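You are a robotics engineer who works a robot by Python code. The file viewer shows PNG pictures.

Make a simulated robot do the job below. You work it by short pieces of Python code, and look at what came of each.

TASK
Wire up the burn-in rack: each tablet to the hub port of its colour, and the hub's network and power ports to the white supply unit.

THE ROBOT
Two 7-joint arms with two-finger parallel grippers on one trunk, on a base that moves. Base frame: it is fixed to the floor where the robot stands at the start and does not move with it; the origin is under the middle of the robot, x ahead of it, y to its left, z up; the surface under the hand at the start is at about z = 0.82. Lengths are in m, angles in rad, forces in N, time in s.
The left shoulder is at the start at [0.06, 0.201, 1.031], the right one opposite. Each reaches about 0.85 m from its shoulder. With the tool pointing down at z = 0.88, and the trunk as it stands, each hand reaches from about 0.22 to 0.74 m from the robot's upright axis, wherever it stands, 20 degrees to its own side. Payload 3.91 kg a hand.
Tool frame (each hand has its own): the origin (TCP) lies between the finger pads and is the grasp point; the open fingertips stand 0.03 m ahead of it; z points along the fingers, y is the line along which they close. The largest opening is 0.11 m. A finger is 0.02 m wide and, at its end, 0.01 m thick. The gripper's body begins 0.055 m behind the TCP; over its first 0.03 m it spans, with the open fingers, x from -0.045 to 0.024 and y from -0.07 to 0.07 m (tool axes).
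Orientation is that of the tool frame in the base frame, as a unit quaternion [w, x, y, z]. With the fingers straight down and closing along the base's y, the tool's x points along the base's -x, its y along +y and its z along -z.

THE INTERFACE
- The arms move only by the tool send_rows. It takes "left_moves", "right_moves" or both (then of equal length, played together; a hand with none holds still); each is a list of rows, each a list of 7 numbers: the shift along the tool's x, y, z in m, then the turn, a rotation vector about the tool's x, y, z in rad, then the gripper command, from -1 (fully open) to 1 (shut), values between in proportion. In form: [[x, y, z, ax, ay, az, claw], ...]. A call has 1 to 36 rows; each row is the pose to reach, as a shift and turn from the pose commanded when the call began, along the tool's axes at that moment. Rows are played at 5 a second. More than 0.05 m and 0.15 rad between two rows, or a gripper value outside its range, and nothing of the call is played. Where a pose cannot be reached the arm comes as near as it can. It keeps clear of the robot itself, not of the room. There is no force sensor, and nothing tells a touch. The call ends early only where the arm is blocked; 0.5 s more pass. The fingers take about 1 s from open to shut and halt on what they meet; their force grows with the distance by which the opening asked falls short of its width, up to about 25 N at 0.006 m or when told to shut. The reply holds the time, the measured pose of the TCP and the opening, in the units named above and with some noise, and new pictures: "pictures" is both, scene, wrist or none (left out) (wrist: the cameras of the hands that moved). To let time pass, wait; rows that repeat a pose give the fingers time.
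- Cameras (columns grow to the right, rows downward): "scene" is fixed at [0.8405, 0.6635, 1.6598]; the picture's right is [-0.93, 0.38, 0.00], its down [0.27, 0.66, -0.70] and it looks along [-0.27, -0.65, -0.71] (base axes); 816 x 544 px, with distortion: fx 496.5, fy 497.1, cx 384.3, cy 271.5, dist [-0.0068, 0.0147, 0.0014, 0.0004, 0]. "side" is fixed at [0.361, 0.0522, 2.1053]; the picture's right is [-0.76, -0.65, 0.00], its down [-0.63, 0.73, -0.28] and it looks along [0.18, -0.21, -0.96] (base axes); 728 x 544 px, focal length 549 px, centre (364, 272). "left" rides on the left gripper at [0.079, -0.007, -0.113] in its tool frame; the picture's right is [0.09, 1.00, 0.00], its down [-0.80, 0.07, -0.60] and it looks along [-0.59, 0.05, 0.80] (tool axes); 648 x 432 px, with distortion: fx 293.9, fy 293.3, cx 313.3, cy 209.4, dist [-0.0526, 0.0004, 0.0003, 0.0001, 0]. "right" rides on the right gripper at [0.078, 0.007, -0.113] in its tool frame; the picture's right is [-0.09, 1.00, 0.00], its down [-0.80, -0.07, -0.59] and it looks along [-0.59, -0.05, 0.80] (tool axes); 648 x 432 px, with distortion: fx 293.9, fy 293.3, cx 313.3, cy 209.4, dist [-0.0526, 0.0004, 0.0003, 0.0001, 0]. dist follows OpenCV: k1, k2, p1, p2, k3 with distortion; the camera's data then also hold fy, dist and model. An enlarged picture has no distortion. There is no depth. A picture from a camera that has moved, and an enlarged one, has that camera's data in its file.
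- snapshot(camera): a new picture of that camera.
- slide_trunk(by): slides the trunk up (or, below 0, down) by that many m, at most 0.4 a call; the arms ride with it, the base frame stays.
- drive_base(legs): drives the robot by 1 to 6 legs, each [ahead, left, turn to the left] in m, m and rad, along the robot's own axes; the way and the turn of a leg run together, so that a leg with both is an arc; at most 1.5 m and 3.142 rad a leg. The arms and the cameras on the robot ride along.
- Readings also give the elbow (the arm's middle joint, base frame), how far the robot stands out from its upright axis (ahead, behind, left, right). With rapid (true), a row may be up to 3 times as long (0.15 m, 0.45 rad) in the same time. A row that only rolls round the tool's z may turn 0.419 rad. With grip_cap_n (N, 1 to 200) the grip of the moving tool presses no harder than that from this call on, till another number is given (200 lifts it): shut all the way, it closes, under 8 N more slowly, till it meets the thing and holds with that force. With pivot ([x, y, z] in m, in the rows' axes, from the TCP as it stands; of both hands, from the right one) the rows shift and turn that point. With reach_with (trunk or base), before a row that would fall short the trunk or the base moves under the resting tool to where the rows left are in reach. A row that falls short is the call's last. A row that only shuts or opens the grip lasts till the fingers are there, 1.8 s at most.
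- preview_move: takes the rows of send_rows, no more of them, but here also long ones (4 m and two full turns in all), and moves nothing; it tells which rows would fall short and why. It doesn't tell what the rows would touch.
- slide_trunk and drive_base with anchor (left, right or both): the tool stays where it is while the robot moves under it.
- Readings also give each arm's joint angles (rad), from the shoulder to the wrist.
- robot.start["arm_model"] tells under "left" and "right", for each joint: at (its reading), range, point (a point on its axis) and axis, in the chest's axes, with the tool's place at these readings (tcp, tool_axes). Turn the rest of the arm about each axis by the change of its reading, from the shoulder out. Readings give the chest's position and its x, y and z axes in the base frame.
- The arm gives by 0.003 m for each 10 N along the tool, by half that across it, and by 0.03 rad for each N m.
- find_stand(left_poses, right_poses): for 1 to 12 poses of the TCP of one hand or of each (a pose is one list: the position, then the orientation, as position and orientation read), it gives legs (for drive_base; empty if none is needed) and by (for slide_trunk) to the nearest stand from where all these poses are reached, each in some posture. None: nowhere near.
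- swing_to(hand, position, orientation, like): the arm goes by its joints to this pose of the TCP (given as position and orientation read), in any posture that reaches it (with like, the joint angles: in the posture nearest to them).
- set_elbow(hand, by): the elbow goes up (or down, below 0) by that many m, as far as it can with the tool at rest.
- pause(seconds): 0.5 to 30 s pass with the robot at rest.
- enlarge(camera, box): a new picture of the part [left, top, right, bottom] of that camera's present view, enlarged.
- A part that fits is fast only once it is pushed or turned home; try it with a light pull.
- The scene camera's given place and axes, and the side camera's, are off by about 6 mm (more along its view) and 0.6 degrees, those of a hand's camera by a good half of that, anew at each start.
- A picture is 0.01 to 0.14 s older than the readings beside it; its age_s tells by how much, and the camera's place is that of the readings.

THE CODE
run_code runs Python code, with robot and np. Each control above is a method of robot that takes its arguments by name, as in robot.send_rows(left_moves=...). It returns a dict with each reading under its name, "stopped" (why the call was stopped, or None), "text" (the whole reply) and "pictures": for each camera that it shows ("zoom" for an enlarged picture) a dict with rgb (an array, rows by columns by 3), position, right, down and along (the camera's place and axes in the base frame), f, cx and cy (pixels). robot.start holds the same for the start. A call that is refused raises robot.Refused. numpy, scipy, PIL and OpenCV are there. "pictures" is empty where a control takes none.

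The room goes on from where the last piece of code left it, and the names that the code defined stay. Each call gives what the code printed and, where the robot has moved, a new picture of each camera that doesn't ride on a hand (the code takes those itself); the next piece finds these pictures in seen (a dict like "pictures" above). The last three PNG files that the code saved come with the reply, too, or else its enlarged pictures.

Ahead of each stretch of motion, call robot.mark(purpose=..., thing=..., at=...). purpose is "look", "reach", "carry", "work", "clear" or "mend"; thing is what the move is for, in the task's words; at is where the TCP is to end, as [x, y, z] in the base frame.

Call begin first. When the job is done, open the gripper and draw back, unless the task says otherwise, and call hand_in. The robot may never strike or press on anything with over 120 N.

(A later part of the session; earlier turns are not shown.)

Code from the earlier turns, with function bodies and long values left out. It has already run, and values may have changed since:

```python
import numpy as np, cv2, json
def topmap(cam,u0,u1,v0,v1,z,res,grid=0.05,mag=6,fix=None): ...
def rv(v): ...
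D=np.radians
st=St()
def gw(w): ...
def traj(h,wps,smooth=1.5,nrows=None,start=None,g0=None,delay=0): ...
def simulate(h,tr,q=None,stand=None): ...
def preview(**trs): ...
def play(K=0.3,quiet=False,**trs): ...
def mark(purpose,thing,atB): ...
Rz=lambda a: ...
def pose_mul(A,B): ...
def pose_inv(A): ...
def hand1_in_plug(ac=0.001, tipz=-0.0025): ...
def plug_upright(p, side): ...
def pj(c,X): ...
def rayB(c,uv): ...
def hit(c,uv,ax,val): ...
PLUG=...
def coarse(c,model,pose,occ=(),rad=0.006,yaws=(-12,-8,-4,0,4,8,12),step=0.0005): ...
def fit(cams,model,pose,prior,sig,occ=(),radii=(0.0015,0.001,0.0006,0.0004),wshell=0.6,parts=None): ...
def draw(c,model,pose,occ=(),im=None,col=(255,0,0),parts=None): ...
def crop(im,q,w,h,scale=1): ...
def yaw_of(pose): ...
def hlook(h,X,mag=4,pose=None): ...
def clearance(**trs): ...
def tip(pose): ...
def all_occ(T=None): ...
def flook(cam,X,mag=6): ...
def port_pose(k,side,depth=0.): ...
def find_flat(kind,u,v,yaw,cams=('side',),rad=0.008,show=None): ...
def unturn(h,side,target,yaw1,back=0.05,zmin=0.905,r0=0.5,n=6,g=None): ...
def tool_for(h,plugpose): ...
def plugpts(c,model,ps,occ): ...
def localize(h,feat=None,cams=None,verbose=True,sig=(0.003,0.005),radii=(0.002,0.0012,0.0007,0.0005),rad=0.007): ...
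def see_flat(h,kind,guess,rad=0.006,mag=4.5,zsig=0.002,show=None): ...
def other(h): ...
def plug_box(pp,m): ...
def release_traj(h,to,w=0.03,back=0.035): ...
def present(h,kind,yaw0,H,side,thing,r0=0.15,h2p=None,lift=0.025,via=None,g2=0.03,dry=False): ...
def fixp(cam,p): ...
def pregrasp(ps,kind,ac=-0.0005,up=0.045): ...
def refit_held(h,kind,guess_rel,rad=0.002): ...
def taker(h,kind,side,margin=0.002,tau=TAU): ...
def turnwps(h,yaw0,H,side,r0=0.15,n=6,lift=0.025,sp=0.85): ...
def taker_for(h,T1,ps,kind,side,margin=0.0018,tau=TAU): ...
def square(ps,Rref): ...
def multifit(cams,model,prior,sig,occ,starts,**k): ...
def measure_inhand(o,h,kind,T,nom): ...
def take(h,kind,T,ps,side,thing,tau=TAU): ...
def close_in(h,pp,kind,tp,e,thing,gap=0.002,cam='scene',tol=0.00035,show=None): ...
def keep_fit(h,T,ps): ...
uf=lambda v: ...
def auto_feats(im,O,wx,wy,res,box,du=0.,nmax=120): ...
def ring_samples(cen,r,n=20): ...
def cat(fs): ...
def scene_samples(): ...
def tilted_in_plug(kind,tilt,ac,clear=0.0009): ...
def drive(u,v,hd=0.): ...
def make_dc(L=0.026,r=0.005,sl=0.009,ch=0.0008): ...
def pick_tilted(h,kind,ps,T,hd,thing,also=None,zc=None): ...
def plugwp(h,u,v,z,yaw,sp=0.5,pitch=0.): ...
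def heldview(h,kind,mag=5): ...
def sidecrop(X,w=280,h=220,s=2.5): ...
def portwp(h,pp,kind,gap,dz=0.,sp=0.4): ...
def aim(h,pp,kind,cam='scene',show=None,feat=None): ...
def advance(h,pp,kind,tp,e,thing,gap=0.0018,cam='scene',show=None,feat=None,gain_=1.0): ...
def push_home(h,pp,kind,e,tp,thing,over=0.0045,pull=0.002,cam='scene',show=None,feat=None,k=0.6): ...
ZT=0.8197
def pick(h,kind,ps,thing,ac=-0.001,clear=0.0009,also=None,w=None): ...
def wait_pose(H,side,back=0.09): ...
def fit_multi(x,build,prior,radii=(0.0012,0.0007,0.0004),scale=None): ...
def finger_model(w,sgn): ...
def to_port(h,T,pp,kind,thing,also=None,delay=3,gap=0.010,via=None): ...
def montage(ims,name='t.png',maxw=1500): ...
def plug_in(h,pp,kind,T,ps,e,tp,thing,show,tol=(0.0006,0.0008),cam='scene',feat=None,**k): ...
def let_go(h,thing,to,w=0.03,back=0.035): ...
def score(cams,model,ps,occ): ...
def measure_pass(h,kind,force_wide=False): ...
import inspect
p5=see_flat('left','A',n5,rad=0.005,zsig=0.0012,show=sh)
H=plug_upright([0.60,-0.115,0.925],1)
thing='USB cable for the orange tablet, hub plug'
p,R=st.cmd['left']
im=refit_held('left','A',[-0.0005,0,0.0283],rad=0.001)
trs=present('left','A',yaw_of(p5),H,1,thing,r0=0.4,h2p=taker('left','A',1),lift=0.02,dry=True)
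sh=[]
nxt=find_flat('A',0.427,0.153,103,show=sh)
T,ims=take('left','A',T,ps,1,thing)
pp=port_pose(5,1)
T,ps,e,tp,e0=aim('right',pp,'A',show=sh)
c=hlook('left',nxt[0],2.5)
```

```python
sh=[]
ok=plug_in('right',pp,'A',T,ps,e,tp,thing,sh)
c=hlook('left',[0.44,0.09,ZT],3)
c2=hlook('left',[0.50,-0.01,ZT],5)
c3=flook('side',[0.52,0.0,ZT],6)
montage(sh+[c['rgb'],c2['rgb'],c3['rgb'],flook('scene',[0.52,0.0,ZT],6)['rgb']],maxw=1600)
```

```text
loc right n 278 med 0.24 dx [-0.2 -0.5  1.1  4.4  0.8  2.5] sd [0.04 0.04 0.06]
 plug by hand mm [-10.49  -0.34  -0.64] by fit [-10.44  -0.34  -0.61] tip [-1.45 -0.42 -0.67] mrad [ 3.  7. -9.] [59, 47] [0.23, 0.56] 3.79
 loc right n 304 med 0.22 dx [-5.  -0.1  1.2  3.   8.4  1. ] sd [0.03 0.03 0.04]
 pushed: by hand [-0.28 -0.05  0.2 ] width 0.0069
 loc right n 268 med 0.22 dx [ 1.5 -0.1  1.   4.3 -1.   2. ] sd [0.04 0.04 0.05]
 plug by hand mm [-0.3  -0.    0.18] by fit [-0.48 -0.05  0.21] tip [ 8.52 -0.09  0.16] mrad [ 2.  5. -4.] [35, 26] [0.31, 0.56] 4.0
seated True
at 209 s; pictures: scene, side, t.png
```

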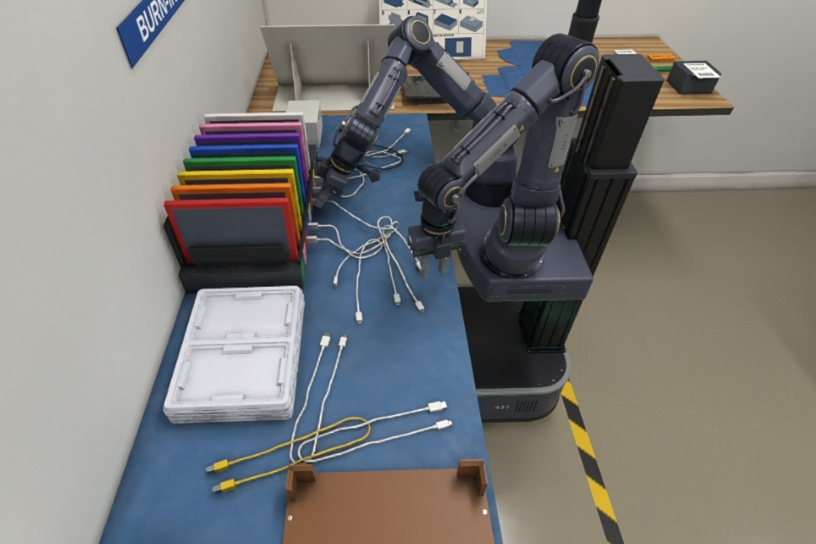

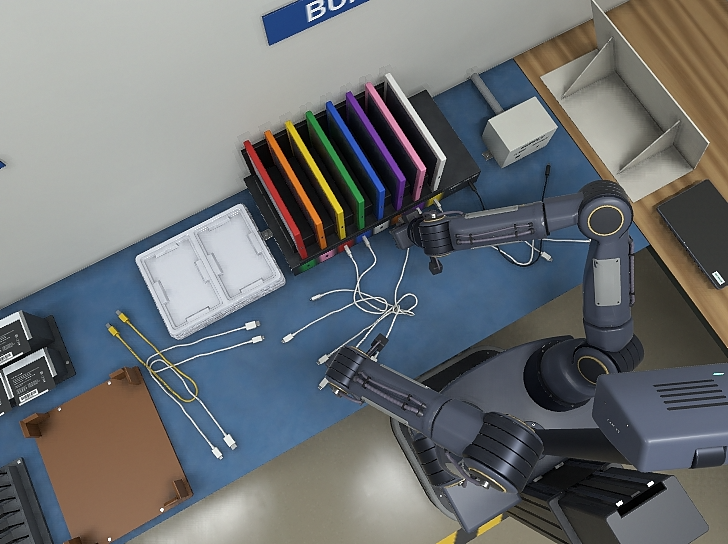

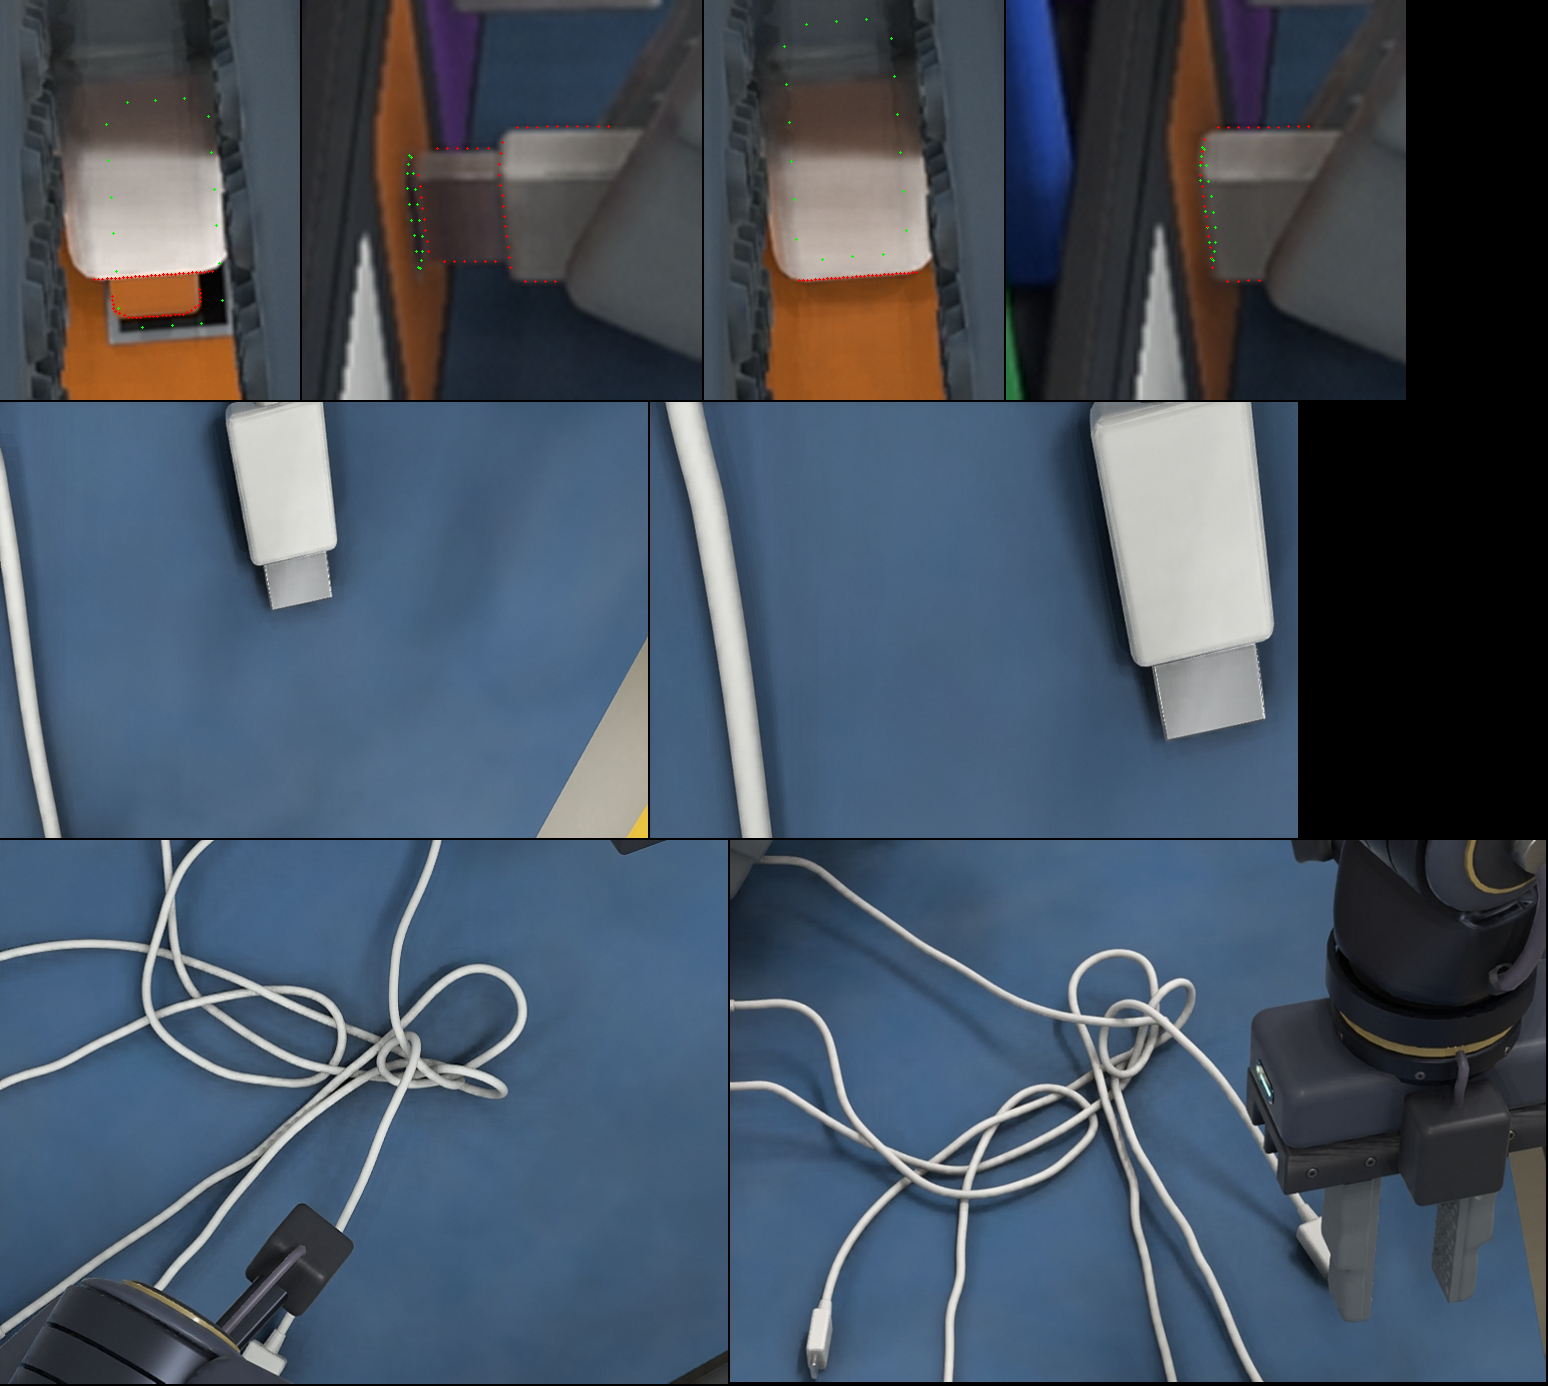

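```python
X=[0.505,-0.015,ZT+0.015]
def big(cam,X,w=300,h=260,s=3):
    c=flook(cam,X,6); q=pj(c,np.array([X]))[0]; a=crop(c['rgb'],q,w,h); return cv2.resize(a,None,fx=s,fy=s,interpolation=cv2.INTER_CUBIC)
montage([big('side',X,250,250,3.6),big('scene',X,250,250,3.6)],maxw=1900)
```

```text
at 209 s; pictures: t.png
```

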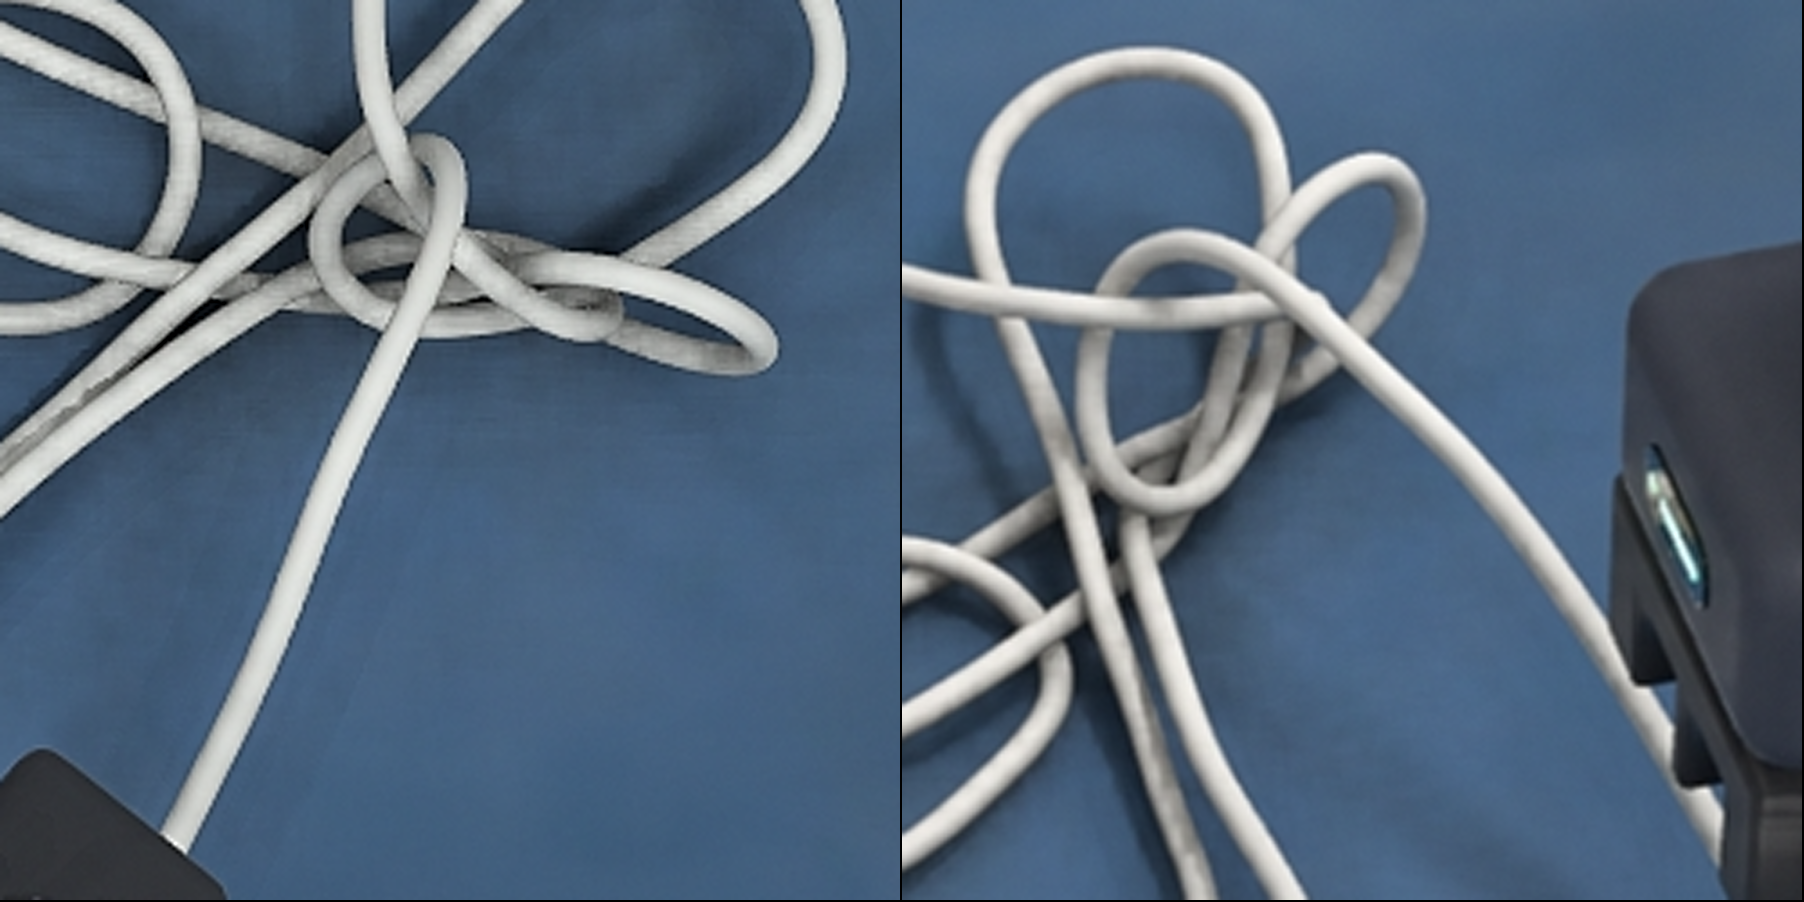

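```python
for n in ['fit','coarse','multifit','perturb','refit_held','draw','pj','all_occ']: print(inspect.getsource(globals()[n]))
print(PLUG)
```

```text
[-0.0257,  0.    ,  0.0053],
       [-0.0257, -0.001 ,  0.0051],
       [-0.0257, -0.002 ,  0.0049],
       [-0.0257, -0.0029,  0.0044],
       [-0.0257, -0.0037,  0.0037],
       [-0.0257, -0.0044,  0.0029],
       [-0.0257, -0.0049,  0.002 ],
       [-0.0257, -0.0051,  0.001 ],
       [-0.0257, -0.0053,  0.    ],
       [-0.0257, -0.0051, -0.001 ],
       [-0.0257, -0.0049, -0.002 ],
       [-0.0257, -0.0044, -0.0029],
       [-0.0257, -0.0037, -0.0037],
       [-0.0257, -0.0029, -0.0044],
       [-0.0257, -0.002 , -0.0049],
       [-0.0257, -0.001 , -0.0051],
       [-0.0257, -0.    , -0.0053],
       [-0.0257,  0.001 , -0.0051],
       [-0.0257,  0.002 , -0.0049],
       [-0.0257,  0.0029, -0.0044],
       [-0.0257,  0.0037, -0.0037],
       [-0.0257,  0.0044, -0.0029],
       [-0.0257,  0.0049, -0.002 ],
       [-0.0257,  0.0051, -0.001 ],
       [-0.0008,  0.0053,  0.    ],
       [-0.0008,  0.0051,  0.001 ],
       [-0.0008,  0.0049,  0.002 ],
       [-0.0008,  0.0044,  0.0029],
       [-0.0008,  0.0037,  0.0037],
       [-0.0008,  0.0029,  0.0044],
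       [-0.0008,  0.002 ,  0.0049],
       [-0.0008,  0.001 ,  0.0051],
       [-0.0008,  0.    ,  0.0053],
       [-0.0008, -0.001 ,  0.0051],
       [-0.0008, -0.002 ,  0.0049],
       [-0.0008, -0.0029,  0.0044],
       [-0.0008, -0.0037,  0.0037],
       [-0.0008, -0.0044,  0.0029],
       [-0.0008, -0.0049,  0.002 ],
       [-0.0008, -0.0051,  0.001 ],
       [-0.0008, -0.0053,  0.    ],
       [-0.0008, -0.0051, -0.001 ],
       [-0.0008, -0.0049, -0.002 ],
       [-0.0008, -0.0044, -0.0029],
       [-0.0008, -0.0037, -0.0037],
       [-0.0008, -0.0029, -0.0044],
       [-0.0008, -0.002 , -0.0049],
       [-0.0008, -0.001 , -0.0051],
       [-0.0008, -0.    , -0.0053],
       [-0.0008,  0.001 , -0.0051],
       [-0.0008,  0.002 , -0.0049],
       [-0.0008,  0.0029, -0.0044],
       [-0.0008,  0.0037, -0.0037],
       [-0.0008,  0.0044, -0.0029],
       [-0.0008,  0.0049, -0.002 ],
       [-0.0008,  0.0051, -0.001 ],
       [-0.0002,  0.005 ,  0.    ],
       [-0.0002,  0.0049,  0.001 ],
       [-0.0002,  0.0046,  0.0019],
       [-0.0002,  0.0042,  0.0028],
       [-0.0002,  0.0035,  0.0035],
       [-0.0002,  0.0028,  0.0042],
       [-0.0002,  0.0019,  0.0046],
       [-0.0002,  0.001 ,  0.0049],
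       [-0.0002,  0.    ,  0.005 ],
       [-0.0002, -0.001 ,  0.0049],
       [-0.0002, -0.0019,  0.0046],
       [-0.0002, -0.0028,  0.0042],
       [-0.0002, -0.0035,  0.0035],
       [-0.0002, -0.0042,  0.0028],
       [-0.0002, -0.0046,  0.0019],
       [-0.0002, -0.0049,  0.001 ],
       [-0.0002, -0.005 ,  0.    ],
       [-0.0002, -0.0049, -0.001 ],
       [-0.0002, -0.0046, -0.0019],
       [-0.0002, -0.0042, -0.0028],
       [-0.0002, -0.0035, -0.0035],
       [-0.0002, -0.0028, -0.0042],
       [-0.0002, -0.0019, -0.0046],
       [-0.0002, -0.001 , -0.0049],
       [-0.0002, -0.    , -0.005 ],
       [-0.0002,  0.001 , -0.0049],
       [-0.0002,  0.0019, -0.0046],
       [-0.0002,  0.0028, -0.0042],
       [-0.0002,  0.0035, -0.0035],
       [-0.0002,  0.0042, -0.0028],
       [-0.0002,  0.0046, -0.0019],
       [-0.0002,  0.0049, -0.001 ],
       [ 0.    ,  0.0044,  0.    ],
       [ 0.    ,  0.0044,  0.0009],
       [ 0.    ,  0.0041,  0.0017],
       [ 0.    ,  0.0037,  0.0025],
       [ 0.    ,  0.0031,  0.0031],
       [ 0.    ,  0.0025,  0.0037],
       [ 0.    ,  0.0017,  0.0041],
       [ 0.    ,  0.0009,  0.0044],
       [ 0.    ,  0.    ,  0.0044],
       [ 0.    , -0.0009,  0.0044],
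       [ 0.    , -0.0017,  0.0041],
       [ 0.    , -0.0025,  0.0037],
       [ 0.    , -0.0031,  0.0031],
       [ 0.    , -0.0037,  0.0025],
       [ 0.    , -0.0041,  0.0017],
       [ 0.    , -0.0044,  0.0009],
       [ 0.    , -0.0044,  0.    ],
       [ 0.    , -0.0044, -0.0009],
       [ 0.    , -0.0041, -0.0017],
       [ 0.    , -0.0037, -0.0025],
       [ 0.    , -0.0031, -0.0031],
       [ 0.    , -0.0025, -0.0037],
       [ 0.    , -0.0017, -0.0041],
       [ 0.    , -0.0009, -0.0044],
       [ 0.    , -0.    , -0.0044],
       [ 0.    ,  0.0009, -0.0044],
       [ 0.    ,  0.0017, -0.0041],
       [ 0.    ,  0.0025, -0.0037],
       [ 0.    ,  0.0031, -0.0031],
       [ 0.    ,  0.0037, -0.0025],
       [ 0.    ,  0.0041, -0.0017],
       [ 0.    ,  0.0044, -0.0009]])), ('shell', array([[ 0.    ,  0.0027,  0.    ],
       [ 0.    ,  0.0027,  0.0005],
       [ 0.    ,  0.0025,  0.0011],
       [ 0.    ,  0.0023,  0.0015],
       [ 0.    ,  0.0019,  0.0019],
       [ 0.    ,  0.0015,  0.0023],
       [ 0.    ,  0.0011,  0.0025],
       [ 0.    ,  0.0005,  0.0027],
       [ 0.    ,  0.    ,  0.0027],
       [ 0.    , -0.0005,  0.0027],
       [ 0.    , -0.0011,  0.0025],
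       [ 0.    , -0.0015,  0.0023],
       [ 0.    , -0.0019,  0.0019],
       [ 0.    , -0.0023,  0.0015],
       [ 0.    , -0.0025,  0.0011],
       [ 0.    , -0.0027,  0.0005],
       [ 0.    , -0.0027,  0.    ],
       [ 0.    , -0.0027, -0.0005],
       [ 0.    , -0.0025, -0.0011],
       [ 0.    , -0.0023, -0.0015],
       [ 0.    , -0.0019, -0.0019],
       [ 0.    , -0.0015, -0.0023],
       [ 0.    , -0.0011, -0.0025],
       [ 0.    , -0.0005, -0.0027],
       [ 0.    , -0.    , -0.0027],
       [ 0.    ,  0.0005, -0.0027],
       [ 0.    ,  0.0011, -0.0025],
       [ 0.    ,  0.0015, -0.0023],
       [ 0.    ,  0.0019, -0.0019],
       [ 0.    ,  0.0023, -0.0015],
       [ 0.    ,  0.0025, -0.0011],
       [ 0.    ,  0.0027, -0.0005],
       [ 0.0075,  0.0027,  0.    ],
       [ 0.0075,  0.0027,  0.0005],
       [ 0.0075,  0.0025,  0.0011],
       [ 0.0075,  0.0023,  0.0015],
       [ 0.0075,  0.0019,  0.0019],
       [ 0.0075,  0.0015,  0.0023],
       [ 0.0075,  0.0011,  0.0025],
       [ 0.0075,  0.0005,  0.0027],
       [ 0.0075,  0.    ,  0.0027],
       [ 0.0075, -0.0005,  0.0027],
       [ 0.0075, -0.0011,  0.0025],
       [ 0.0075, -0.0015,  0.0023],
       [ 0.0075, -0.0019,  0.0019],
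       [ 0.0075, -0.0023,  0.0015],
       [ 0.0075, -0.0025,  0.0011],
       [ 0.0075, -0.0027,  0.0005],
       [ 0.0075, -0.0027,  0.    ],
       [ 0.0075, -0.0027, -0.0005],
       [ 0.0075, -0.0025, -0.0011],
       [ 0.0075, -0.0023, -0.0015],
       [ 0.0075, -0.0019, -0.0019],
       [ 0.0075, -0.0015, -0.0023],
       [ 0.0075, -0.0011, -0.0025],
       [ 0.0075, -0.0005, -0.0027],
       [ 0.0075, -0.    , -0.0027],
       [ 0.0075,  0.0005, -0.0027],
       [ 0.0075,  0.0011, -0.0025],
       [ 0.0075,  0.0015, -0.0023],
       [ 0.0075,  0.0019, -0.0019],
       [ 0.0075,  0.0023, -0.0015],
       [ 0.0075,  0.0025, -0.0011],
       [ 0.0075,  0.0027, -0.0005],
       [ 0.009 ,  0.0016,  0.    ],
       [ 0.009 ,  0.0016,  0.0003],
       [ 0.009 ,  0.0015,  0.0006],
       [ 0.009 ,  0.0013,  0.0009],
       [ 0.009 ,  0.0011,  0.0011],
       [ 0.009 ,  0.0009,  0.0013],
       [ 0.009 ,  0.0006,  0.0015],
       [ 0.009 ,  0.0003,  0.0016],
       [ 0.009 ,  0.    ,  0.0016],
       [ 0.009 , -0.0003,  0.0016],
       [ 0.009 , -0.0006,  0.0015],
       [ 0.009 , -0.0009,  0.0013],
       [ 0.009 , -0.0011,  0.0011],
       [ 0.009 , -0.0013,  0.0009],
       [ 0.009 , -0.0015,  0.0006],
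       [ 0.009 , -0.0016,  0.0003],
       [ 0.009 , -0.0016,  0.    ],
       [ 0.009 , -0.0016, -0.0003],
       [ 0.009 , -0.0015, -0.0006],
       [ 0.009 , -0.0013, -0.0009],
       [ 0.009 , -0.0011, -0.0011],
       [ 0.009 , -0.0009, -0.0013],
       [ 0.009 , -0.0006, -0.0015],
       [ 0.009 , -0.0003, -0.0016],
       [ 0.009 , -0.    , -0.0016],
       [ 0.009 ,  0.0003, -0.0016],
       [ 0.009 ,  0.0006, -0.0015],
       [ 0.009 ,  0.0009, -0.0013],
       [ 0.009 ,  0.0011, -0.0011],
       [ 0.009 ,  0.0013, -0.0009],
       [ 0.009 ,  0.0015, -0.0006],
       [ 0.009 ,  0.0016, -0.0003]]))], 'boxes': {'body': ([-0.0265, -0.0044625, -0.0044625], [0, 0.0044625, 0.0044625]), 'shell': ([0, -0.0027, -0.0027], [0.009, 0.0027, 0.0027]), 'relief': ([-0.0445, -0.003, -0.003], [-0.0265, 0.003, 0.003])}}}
at 209 s; pictures: none, as the robot has not moved
```

```python
for k in PLUG: print(k,{a:b for a,b in PLUG[k].items() if np.isscalar(b) or a=='boxes'}, list(PLUG[k].keys()))
names=[k for k,v in globals().items() if inspect.isfunction(v) and v.__code__.co_filename.startswith('code')]
print(names)
```

```text
A {'L': 0.024, 'w': 0.016, 't': 0.008, 'sl': 0.009, 'sw': 0.012, 'st': 0.0045, 'boxes': {'body': ([-0.024, -0.008, -0.004], [0, 0.008, 0.004]), 'shell': ([0, -0.006, -0.00225], [0.009, 0.006, 0.00225]), 'relief': ([-0.042, -0.003, -0.003], [-0.024, 0.003, 0.003])}} ['L', 'w', 't', 'sl', 'sw', 'st', 'parts', 'boxes']
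C {'L': 0.022, 'w': 0.012, 't': 0.007, 'sl': 0.0065, 'sw': 0.0083, 'st': 0.0025, 'boxes': {'body': ([-0.022, -0.006, -0.0035], [0, 0.006, 0.0035]), 'shell': ([0, -0.00415, -0.00125], [0.0065, 0.00415, 0.00125]), 'relief': ([-0.04, -0.003, -0.003], [-0.022, 0.003, 0.003])}} ['L', 'w', 't', 'sl', 'sw', 'st', 'parts', 'boxes']
D {'L': 0.0265, 'w': 0.0105, 't': 0.0105, 'sl': 0.009, 'sw': 0.0055, 'st': 0.0055, 'pol': 1, 'minlen': 3, 'boxes': {'body': ([-0.0265, -0.0044625, -0.0044625], [0, 0.0044625, 0.0044625]), 'shell': ([0, -0.0027, -0.0027], [0.009, 0.0027, 0.0027]), 'relief': ([-0.0445, -0.003, -0.003], [-0.0265, 0.003, 0.003])}} ['L', 'w', 't', 'sl', 'sw', 'st', 'pol', 'minlen', 'parts', 'boxes']
['save', 'zoom', 'ray', 'proj', 'onz', 'onplane', 'tri', 'toB', 'frB', 'ortho', 'plane_view', 'topmap', 'zoomat', 'q2R', 'R2q', 'rv', 'lg', 'unit', 'fk', 'ik', 'chest', 'ikB', 'frame', 'Rpick', 'margin', 'follow', 'poseB', 'card_fp', 'res', 'f', 'readB', 'absorb', 'gw', 'dense', 'traj', 'rows_of', 'simulate', 'preview', 'play', 'mark', 'leg_to', 'Rz', 'grab', 'snap', 'pose_mul', 'pose_inv', 'hand1_in_plug', 'hand2_in_plug', 'plug_upright', 'up_of', 'flat', 'turnpath', 'follow2', 'camB', 'pj', 'rayB', 'hit', 'rbox', 'ring', 'make_plug', 'blocked', 'hand_boxes', 'samples', 'grads', 'gdir', 'edge_search', 'perturb', 'coarse', 'fit', 'draw', 'crop', 'look', 'yaw_of', 'gain', 'toolcam', 'drawf', 'tile', 'mounts', 'handcam', 'hlook', 'inhand_clean', 'turnwps', 'hand_parts', 'hand_pts', 'boxdist', 'gwidth', 'clearance', 'hubpics', 'rectify', 'rect_samples', 'hub_samples', 'moved', 'seg_measure', 'rob', 'unpack', 'tip', 'movedpose', 'recam', 'wire', 'native', 'all_occ', 'cover', 'scene_samples', 'localize', 'to_cmd', 'flook', 'port_pose', 'find_flat', 'unturn', 'tool_for', 'montage', '_samples',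 'show2', 'drawport', 'zcrop', 'plugpts', 'check', 'see_flat', 'other', 'plug_box', 'pick', 'release_traj', 'present', 'measure_pass', 'fixp', 'pregrasp', 'refit_held', 'taker', 'taker_for', 'square', 'take', 'score', 'multifit', 'measure_inhand', 'aim', 'to_port', 'close_in', 'push_home', 'keep_fit', 'uf', 'auto_feats', 'ring_samples', 'cat', 'make_dc', 'tilted_in_plug', 'drive', 'pick_tilted', 'plugwp', 'heldview', 'sidecrop', 'portwp', 'advance', 'wait_pose', 'fit_multi', 'finger_model', 'plug_in', 'let_go', 'big']
at 209 s; pictures: none, as the robot has not moved
```

```python
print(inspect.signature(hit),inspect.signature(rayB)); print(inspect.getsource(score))
c=hlook('left',[0.44,0.09,ZT],3)
tp_=hit(c,(302,200),ZT+0.003) if False else None
def onZ(c,q,z):
    d=c['R']@np.array([(q[0]-c['cx'])/c['f'],(q[1]-c['cy'])/c['f'],1]); return c['C']+d*(z-c['C'][2])/d[2]
tp_=onZ(c,(302,200),ZT+0.004); print(tp_)
def find_free(kind,tp_,yaw,cams,pitches=(0,10,20,30),rolls=(-20,0,20),dyaw=(-8,0,8),occ=None):
    m=PLUG[kind]; occ=all_occ() if occ is None else occ; out=[]
    for pt in pitches:
        for rl in rolls:
            for dy in dyaw:
                R=Rz(yaw+dy)@rv([0,D(pt),0])@rv([D(rl),0,0]); g=(tp_-R[:,0]*m['sl'],R)
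                ps,info=fit(cams,m,g,g,[0.003,0.003,0.003,0.3,0.2,0.2],occ,radii=(0.002,0.0012,0.0006,0.0004),wshell=1.0)
                out.append((score(cams,m,ps,occ),ps,info))
    out.sort(key=lambda t:-t[0])
    for s_,ps,info in out[:3]: print(' %.2f'%s_,np.round(ps[0],4),'yaw %.1f pitch(down) %.1f roll %.1f'%(yaw_of(ps),-np.degrees(np.arcsin(ps[1][2,0])),np.degrees(np.arctan2(ps[1][2,1],ps[1][2,2]))),info['n'],info['med'])
    return out[0][1]
cs=[hlook('left',tp_,4),flook('scene',tp_),flook('side',tp_)]
p4=find_free('A',tp_,112,cs[:1])
montage([draw(cs[0],PLUG['A'],p4)]+[crop(draw(c,PLUG['A'],p4),pj(c,p4[0])[0],160,160,3) for c in cs[1:]],maxw=1700)
```

```text
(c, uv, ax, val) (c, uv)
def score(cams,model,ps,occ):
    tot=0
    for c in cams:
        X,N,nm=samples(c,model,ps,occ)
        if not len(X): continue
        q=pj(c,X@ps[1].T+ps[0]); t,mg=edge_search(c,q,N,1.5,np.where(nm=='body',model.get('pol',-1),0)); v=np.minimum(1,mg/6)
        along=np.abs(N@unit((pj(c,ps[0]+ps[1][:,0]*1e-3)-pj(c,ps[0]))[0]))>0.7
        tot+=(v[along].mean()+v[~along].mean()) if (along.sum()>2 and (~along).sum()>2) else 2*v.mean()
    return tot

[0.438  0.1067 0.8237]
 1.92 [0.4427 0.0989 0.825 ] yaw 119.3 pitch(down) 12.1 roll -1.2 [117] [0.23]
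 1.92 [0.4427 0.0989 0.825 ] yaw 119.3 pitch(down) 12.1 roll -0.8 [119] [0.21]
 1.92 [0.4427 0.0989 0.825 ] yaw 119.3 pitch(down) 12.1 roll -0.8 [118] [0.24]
at 209 s; pictures: t.png
```

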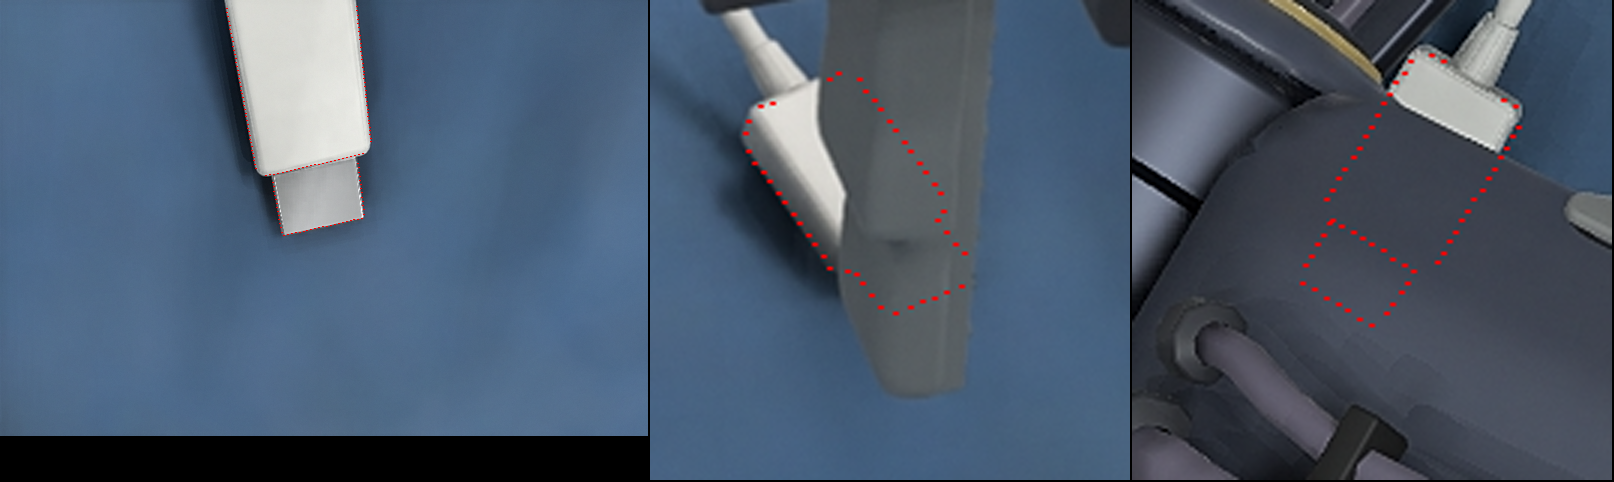

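```python
def pick2(h,kind,PLW,thing,ac=-0.001,tipz=-0.0024,also=None,w=None,up=0.025):
    m=PLUG[kind]; pk=pose_mul(PLW,hand1_in_plug(ac,tipz)); g=gw(w) if w else None
    trs={h:traj(h,[(pk[0]-pk[1][:,2]*up,pk[1],g,0.6),(pk[0],pk[1],None,0.3)])}
    if also: trs[other(h)]=also
    cl=clearance(**trs); print(' ',cl); assert all(v[0]>0.003 or k==h[0]+':table' or v[1]==0 for k,v in cl.items()),cl
    assert simulate(h,trs[h])['err']<0.001
    mark('reach',thing,pk[0]); play(K=0,quiet=True,**trs)
    occ=all_occ(); c=hlook(h,PLW[0]-PLW[1][:,0]*0.006,5); g2=coarse(c,m,PLW,occ,rad=0.003,yaws=(0,)); p2,info=fit([c],m,g2,PLW,[0.002,0.002,0.002,0.03,0.03,0.05],occ)
    rel=pose_mul(pose_inv(st.cmd[h]),p2)[0]; print(' before closing, in tool',np.round(rel*1e3,1),info['n'],info['med'],'meas-cmd',np.round((st.meas[h][0]-st.cmd[h][0])*1e3,1))
    if not(abs(rel[1])<0.0035 and abs(rel[0]-ac)<0.002 and rel[2]<0.03+tipz+0.002): montage([draw(c,m,p2,occ)]); raise RuntimeError('plug not where expected')
    p,R=st.cmd[h]; play(K=0,quiet=True,**{h:[(p,R,1.0)]})
    im=refit_held(h,kind,[rel[0],0,rel[2]],rad=0.001); assert abs(st.w[h]-m['w']+0.0009)<0.001,st.w[h]
    return crop(im,[324,216],400,432)
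H=plug_upright([0.61,-0.085,0.92],1)
trR=let_go('right',thing,[wait_pose(H,1)])
thing='USB cable for the white tablet, hub plug'
PLW=(np.r_[p4[0][:2],0.8241],Rz(119.3)@rv([0,D(12),0]))
im=pick2('left','A',PLW,thing,tipz=-0.0022,also=trR)
trs=present('left','A',119.3,H,1,thing,r0=0.3,h2p=taker('left','A',1),lift=0.025,dry=True)
montage([im,big('side',[0.505,-0.015,ZT+0.015],400,400,1.5)])
```

```text
{'l:table': (0.0001, 7), 'r:table': (0.0235, 0), 'r:hub': (0.0071, 0), 'r:tablets': (0.0225, 0)}
 before closing, in tool [-1.  -1.1 29.5] [158] [0.27] meas-cmd [-0.6 -0.3  0.4]
 in tool [-0.5736  0.     29.1375] mrad [-23.  -7. -11.] [120] [0.29] w 0.0152
left {'rows': 30, 'err': np.float64(0.0), 'margin': np.float64(0.34), 'dq': np.float64(0.25), 'q': array([ 0.68,  0.78,  0.62,  1.76,  0.87,  1.16, -0.7 ])} 
 right {'rows': 31, 'err': np.float64(0.0), 'margin': np.float64(0.62), 'dq': np.float64(0.04), 'q': array([-0.34,  0.62,  0.79,  1.72, -1.13,  1.28,  1.49])} 
 {'hands': (0.0, 7), 'l:table': (0.0024, 0)}
every row is in reach
at 213 s; pictures: scene, side, t.png
```

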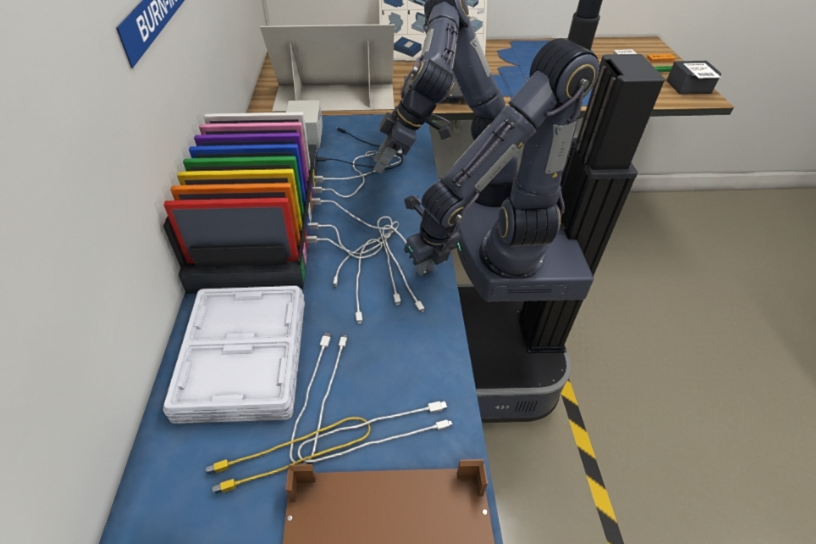

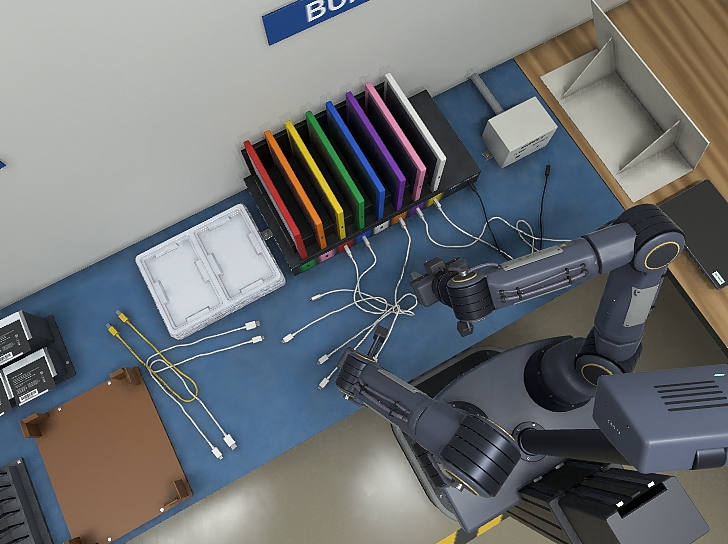

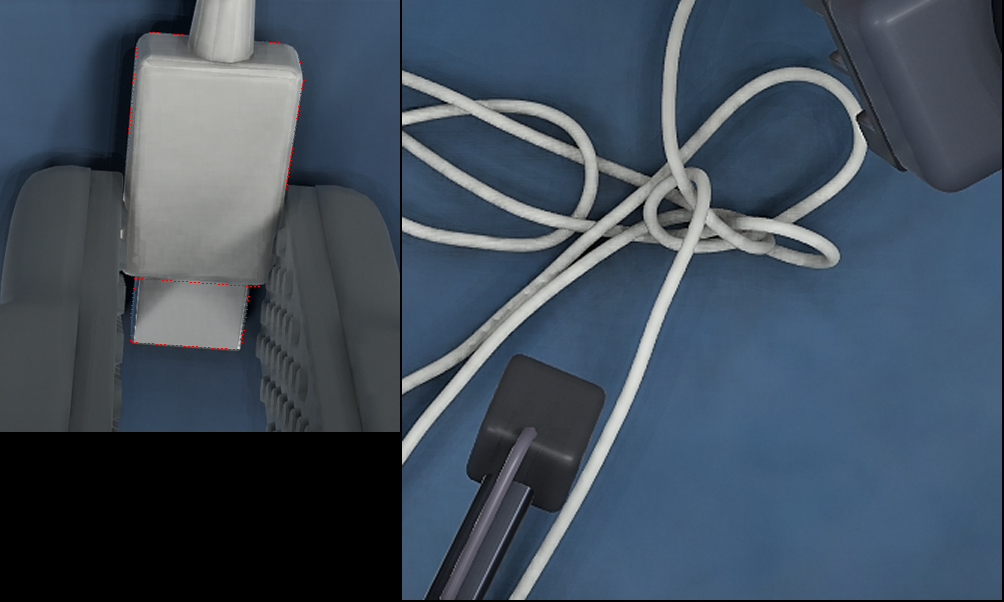

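```python
def pw(h,u,v,z,yaw,roll=0,pitch=0,sp=0.8):
    w=tool_for(h,(np.array([u,v,z]),Rz(yaw)@rv([0,D(pitch),0])@rv([D(roll),0,0]))); return (w[0],w[1],None,sp)
def present2(h,wps,H,h2p,thing,via=None,g2=0.03,dry=False):
    o=other(h); T2=pose_mul(H,h2p); w1=tool_for(h,H)
    tr1=traj(h,wps+[(w1[0],w1[1],None,0.7)])
    w=[(T2[0]-T2[1][:,2]*0.07,T2[1],gw(g2)),(T2[0]-T2[1][:,2]*0.035,T2[1],gw(g2),0.6)]
    if np.linalg.norm(st.cmd[o][0]-w[0][0])<0.02: w=w[1:]
    tr2=traj(o,(via or [])+w); tr2=traj(o,(via or [])+w,delay=max(0,len(tr1)+1-len(tr2)))
    trs={h:tr1,o:tr2}; s1_,s2_=simulate(h,tr1),simulate(o,tr2); cl=clearance(**trs); print(h,s1_,'\n',o,s2_,'\n',cl)
    pv=preview(**trs); print(pv)
    if dry: return trs
    assert 'every row' in pv and all(v[0]>0.004 or (v[1]<2 and 'table' in k) for k,v in cl.items())
    mark('carry',thing,tr1[-1][0]); play(K=0.15,**trs)
L='left'
wps=[pw(L,0.443,0.10,0.848,119,0,10,0.4),pw(L,0.50,0.125,0.875,92,0,3),pw(L,0.565,0.105,0.90,60,-15),pw(L,0.61,0.045,0.915,30,-45),pw(L,0.62,-0.03,0.92,8,-76)]
present2(L,wps,H,taker('left','A',1),thing)
T,ps,ims=measure_pass('left','A'); print(st.passok)
montage(ims+[topmap('side',0.36,0.75,-0.25,0.55,ZT+0.004,0.0007,fix=fixp)])
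```

```text
left {'rows': 30, 'err': np.float64(0.2513), 'margin': np.float64(0.01), 'dq': np.float64(0.22), 'q': array([ 2.24, -1.02,  2.01,  1.85,  1.65,  2.  , -1.09])} 
 right {'rows': 31, 'err': np.float64(0.0), 'margin': np.float64(0.62), 'dq': np.float64(0.04), 'q': array([-0.34,  0.62,  0.79,  1.72, -1.13,  1.28,  1.49])} 
 {'hands': (0.0143, 30), 'l:table': (0.0055, 0)}
every row is in reach
t=220.9 left at [ 0.609  -0.0553  0.9184] err mm [-0.4  0.5 -1.6] mrad [-1.4 -0.3 -0.4] w 0.0151 q [ 0.92  0.99  1.04  1.77  0.51  0.96 -0.44]
t=220.9 right at [ 0.5612 -0.0857  0.9682] err mm [-1.3 -0.7  0.2] mrad [-0.1 -0.9 -0.8] w 0.0300 q [-0.33  0.62  0.81  1.73 -1.14  1.28  1.5 ]
 loc right n 314 med 0.24 dx [-0.9 -0.7  1.   3.9  0.2  3.2] sd [0.54 0.24 0.47]
 plug [ 0.6089 -0.084   0.9188] shift in grip mm [-0.4 -0.1  0.5] mrad [-3. 12.  5.] hand offset [-0.5  0.4 -0.6] {'n': [118, 76, 66], 'med': [0.16, 0.28, 0.14], 'score': np.float64(2.82), 's2': np.float64(0.93)}
False
at 221 s; pictures: scene, side, t.png
```

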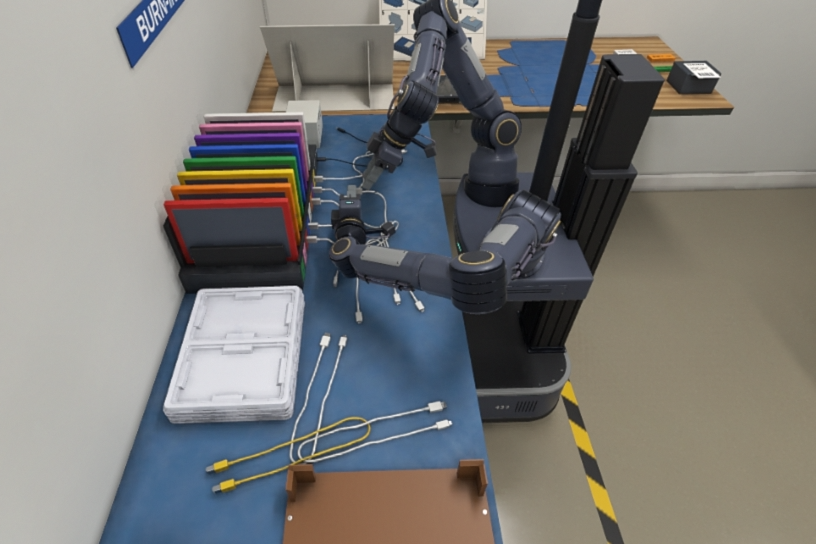

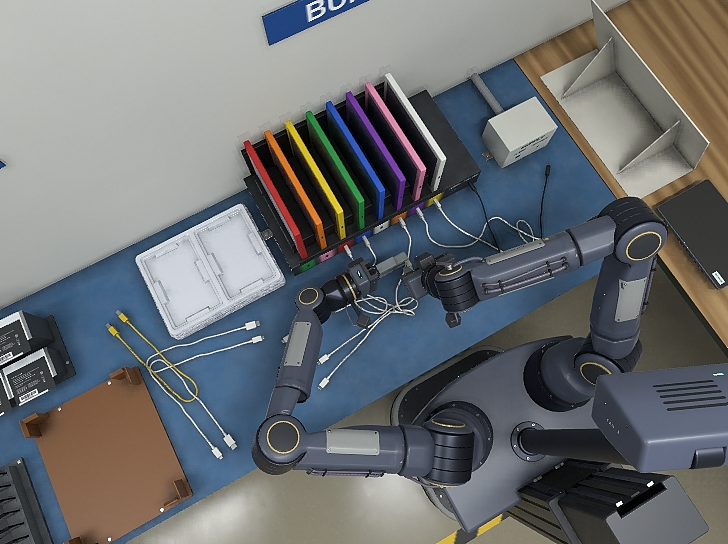

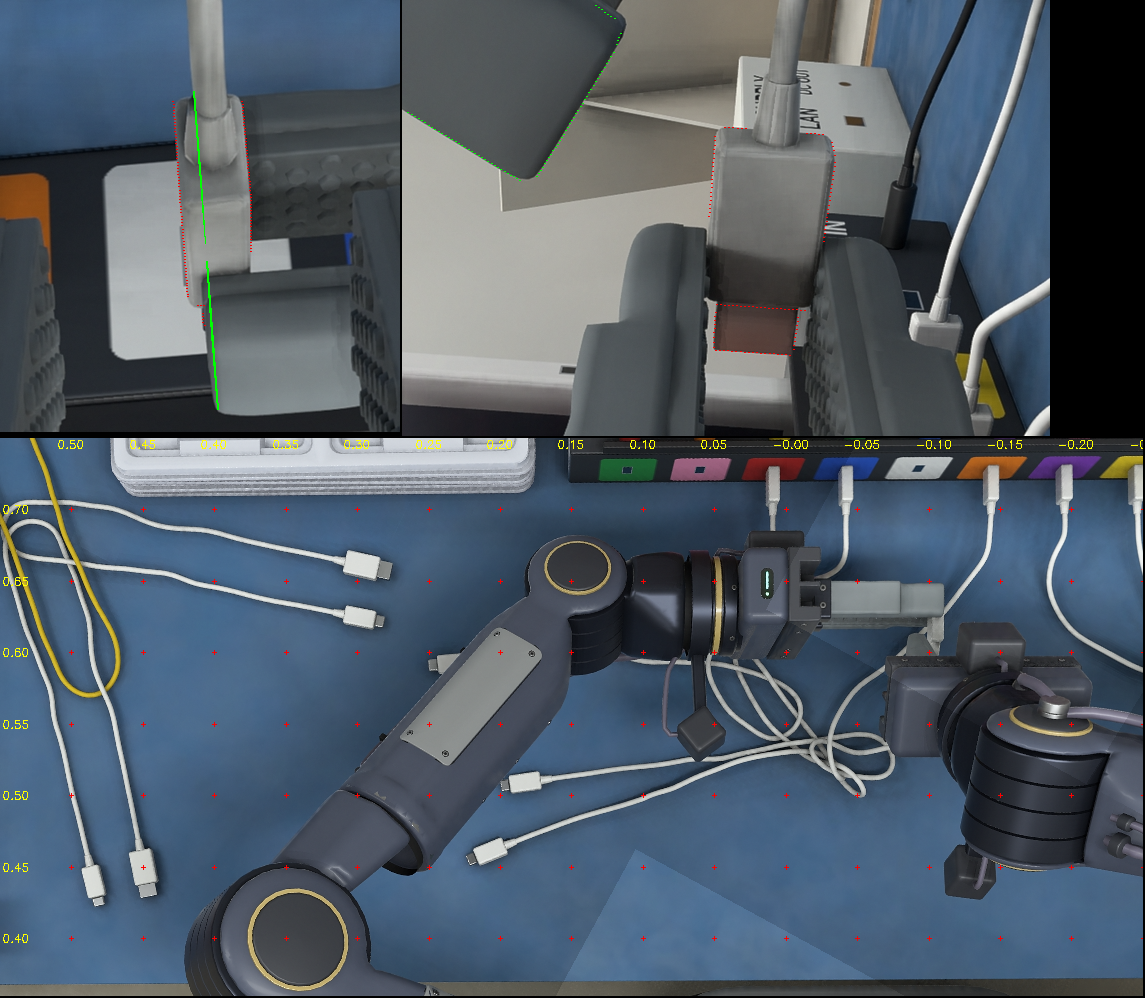

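```python
X=[0.64,0.52,ZT+0.004]
a=flook('side',X,6)['rgb']; b=flook('scene',X,6)['rgb']
montage([big('side',X,440,440,2),big('scene',X,500,440,2)],maxw=1950)
```

```text
at 221 s; pictures: t.png
```

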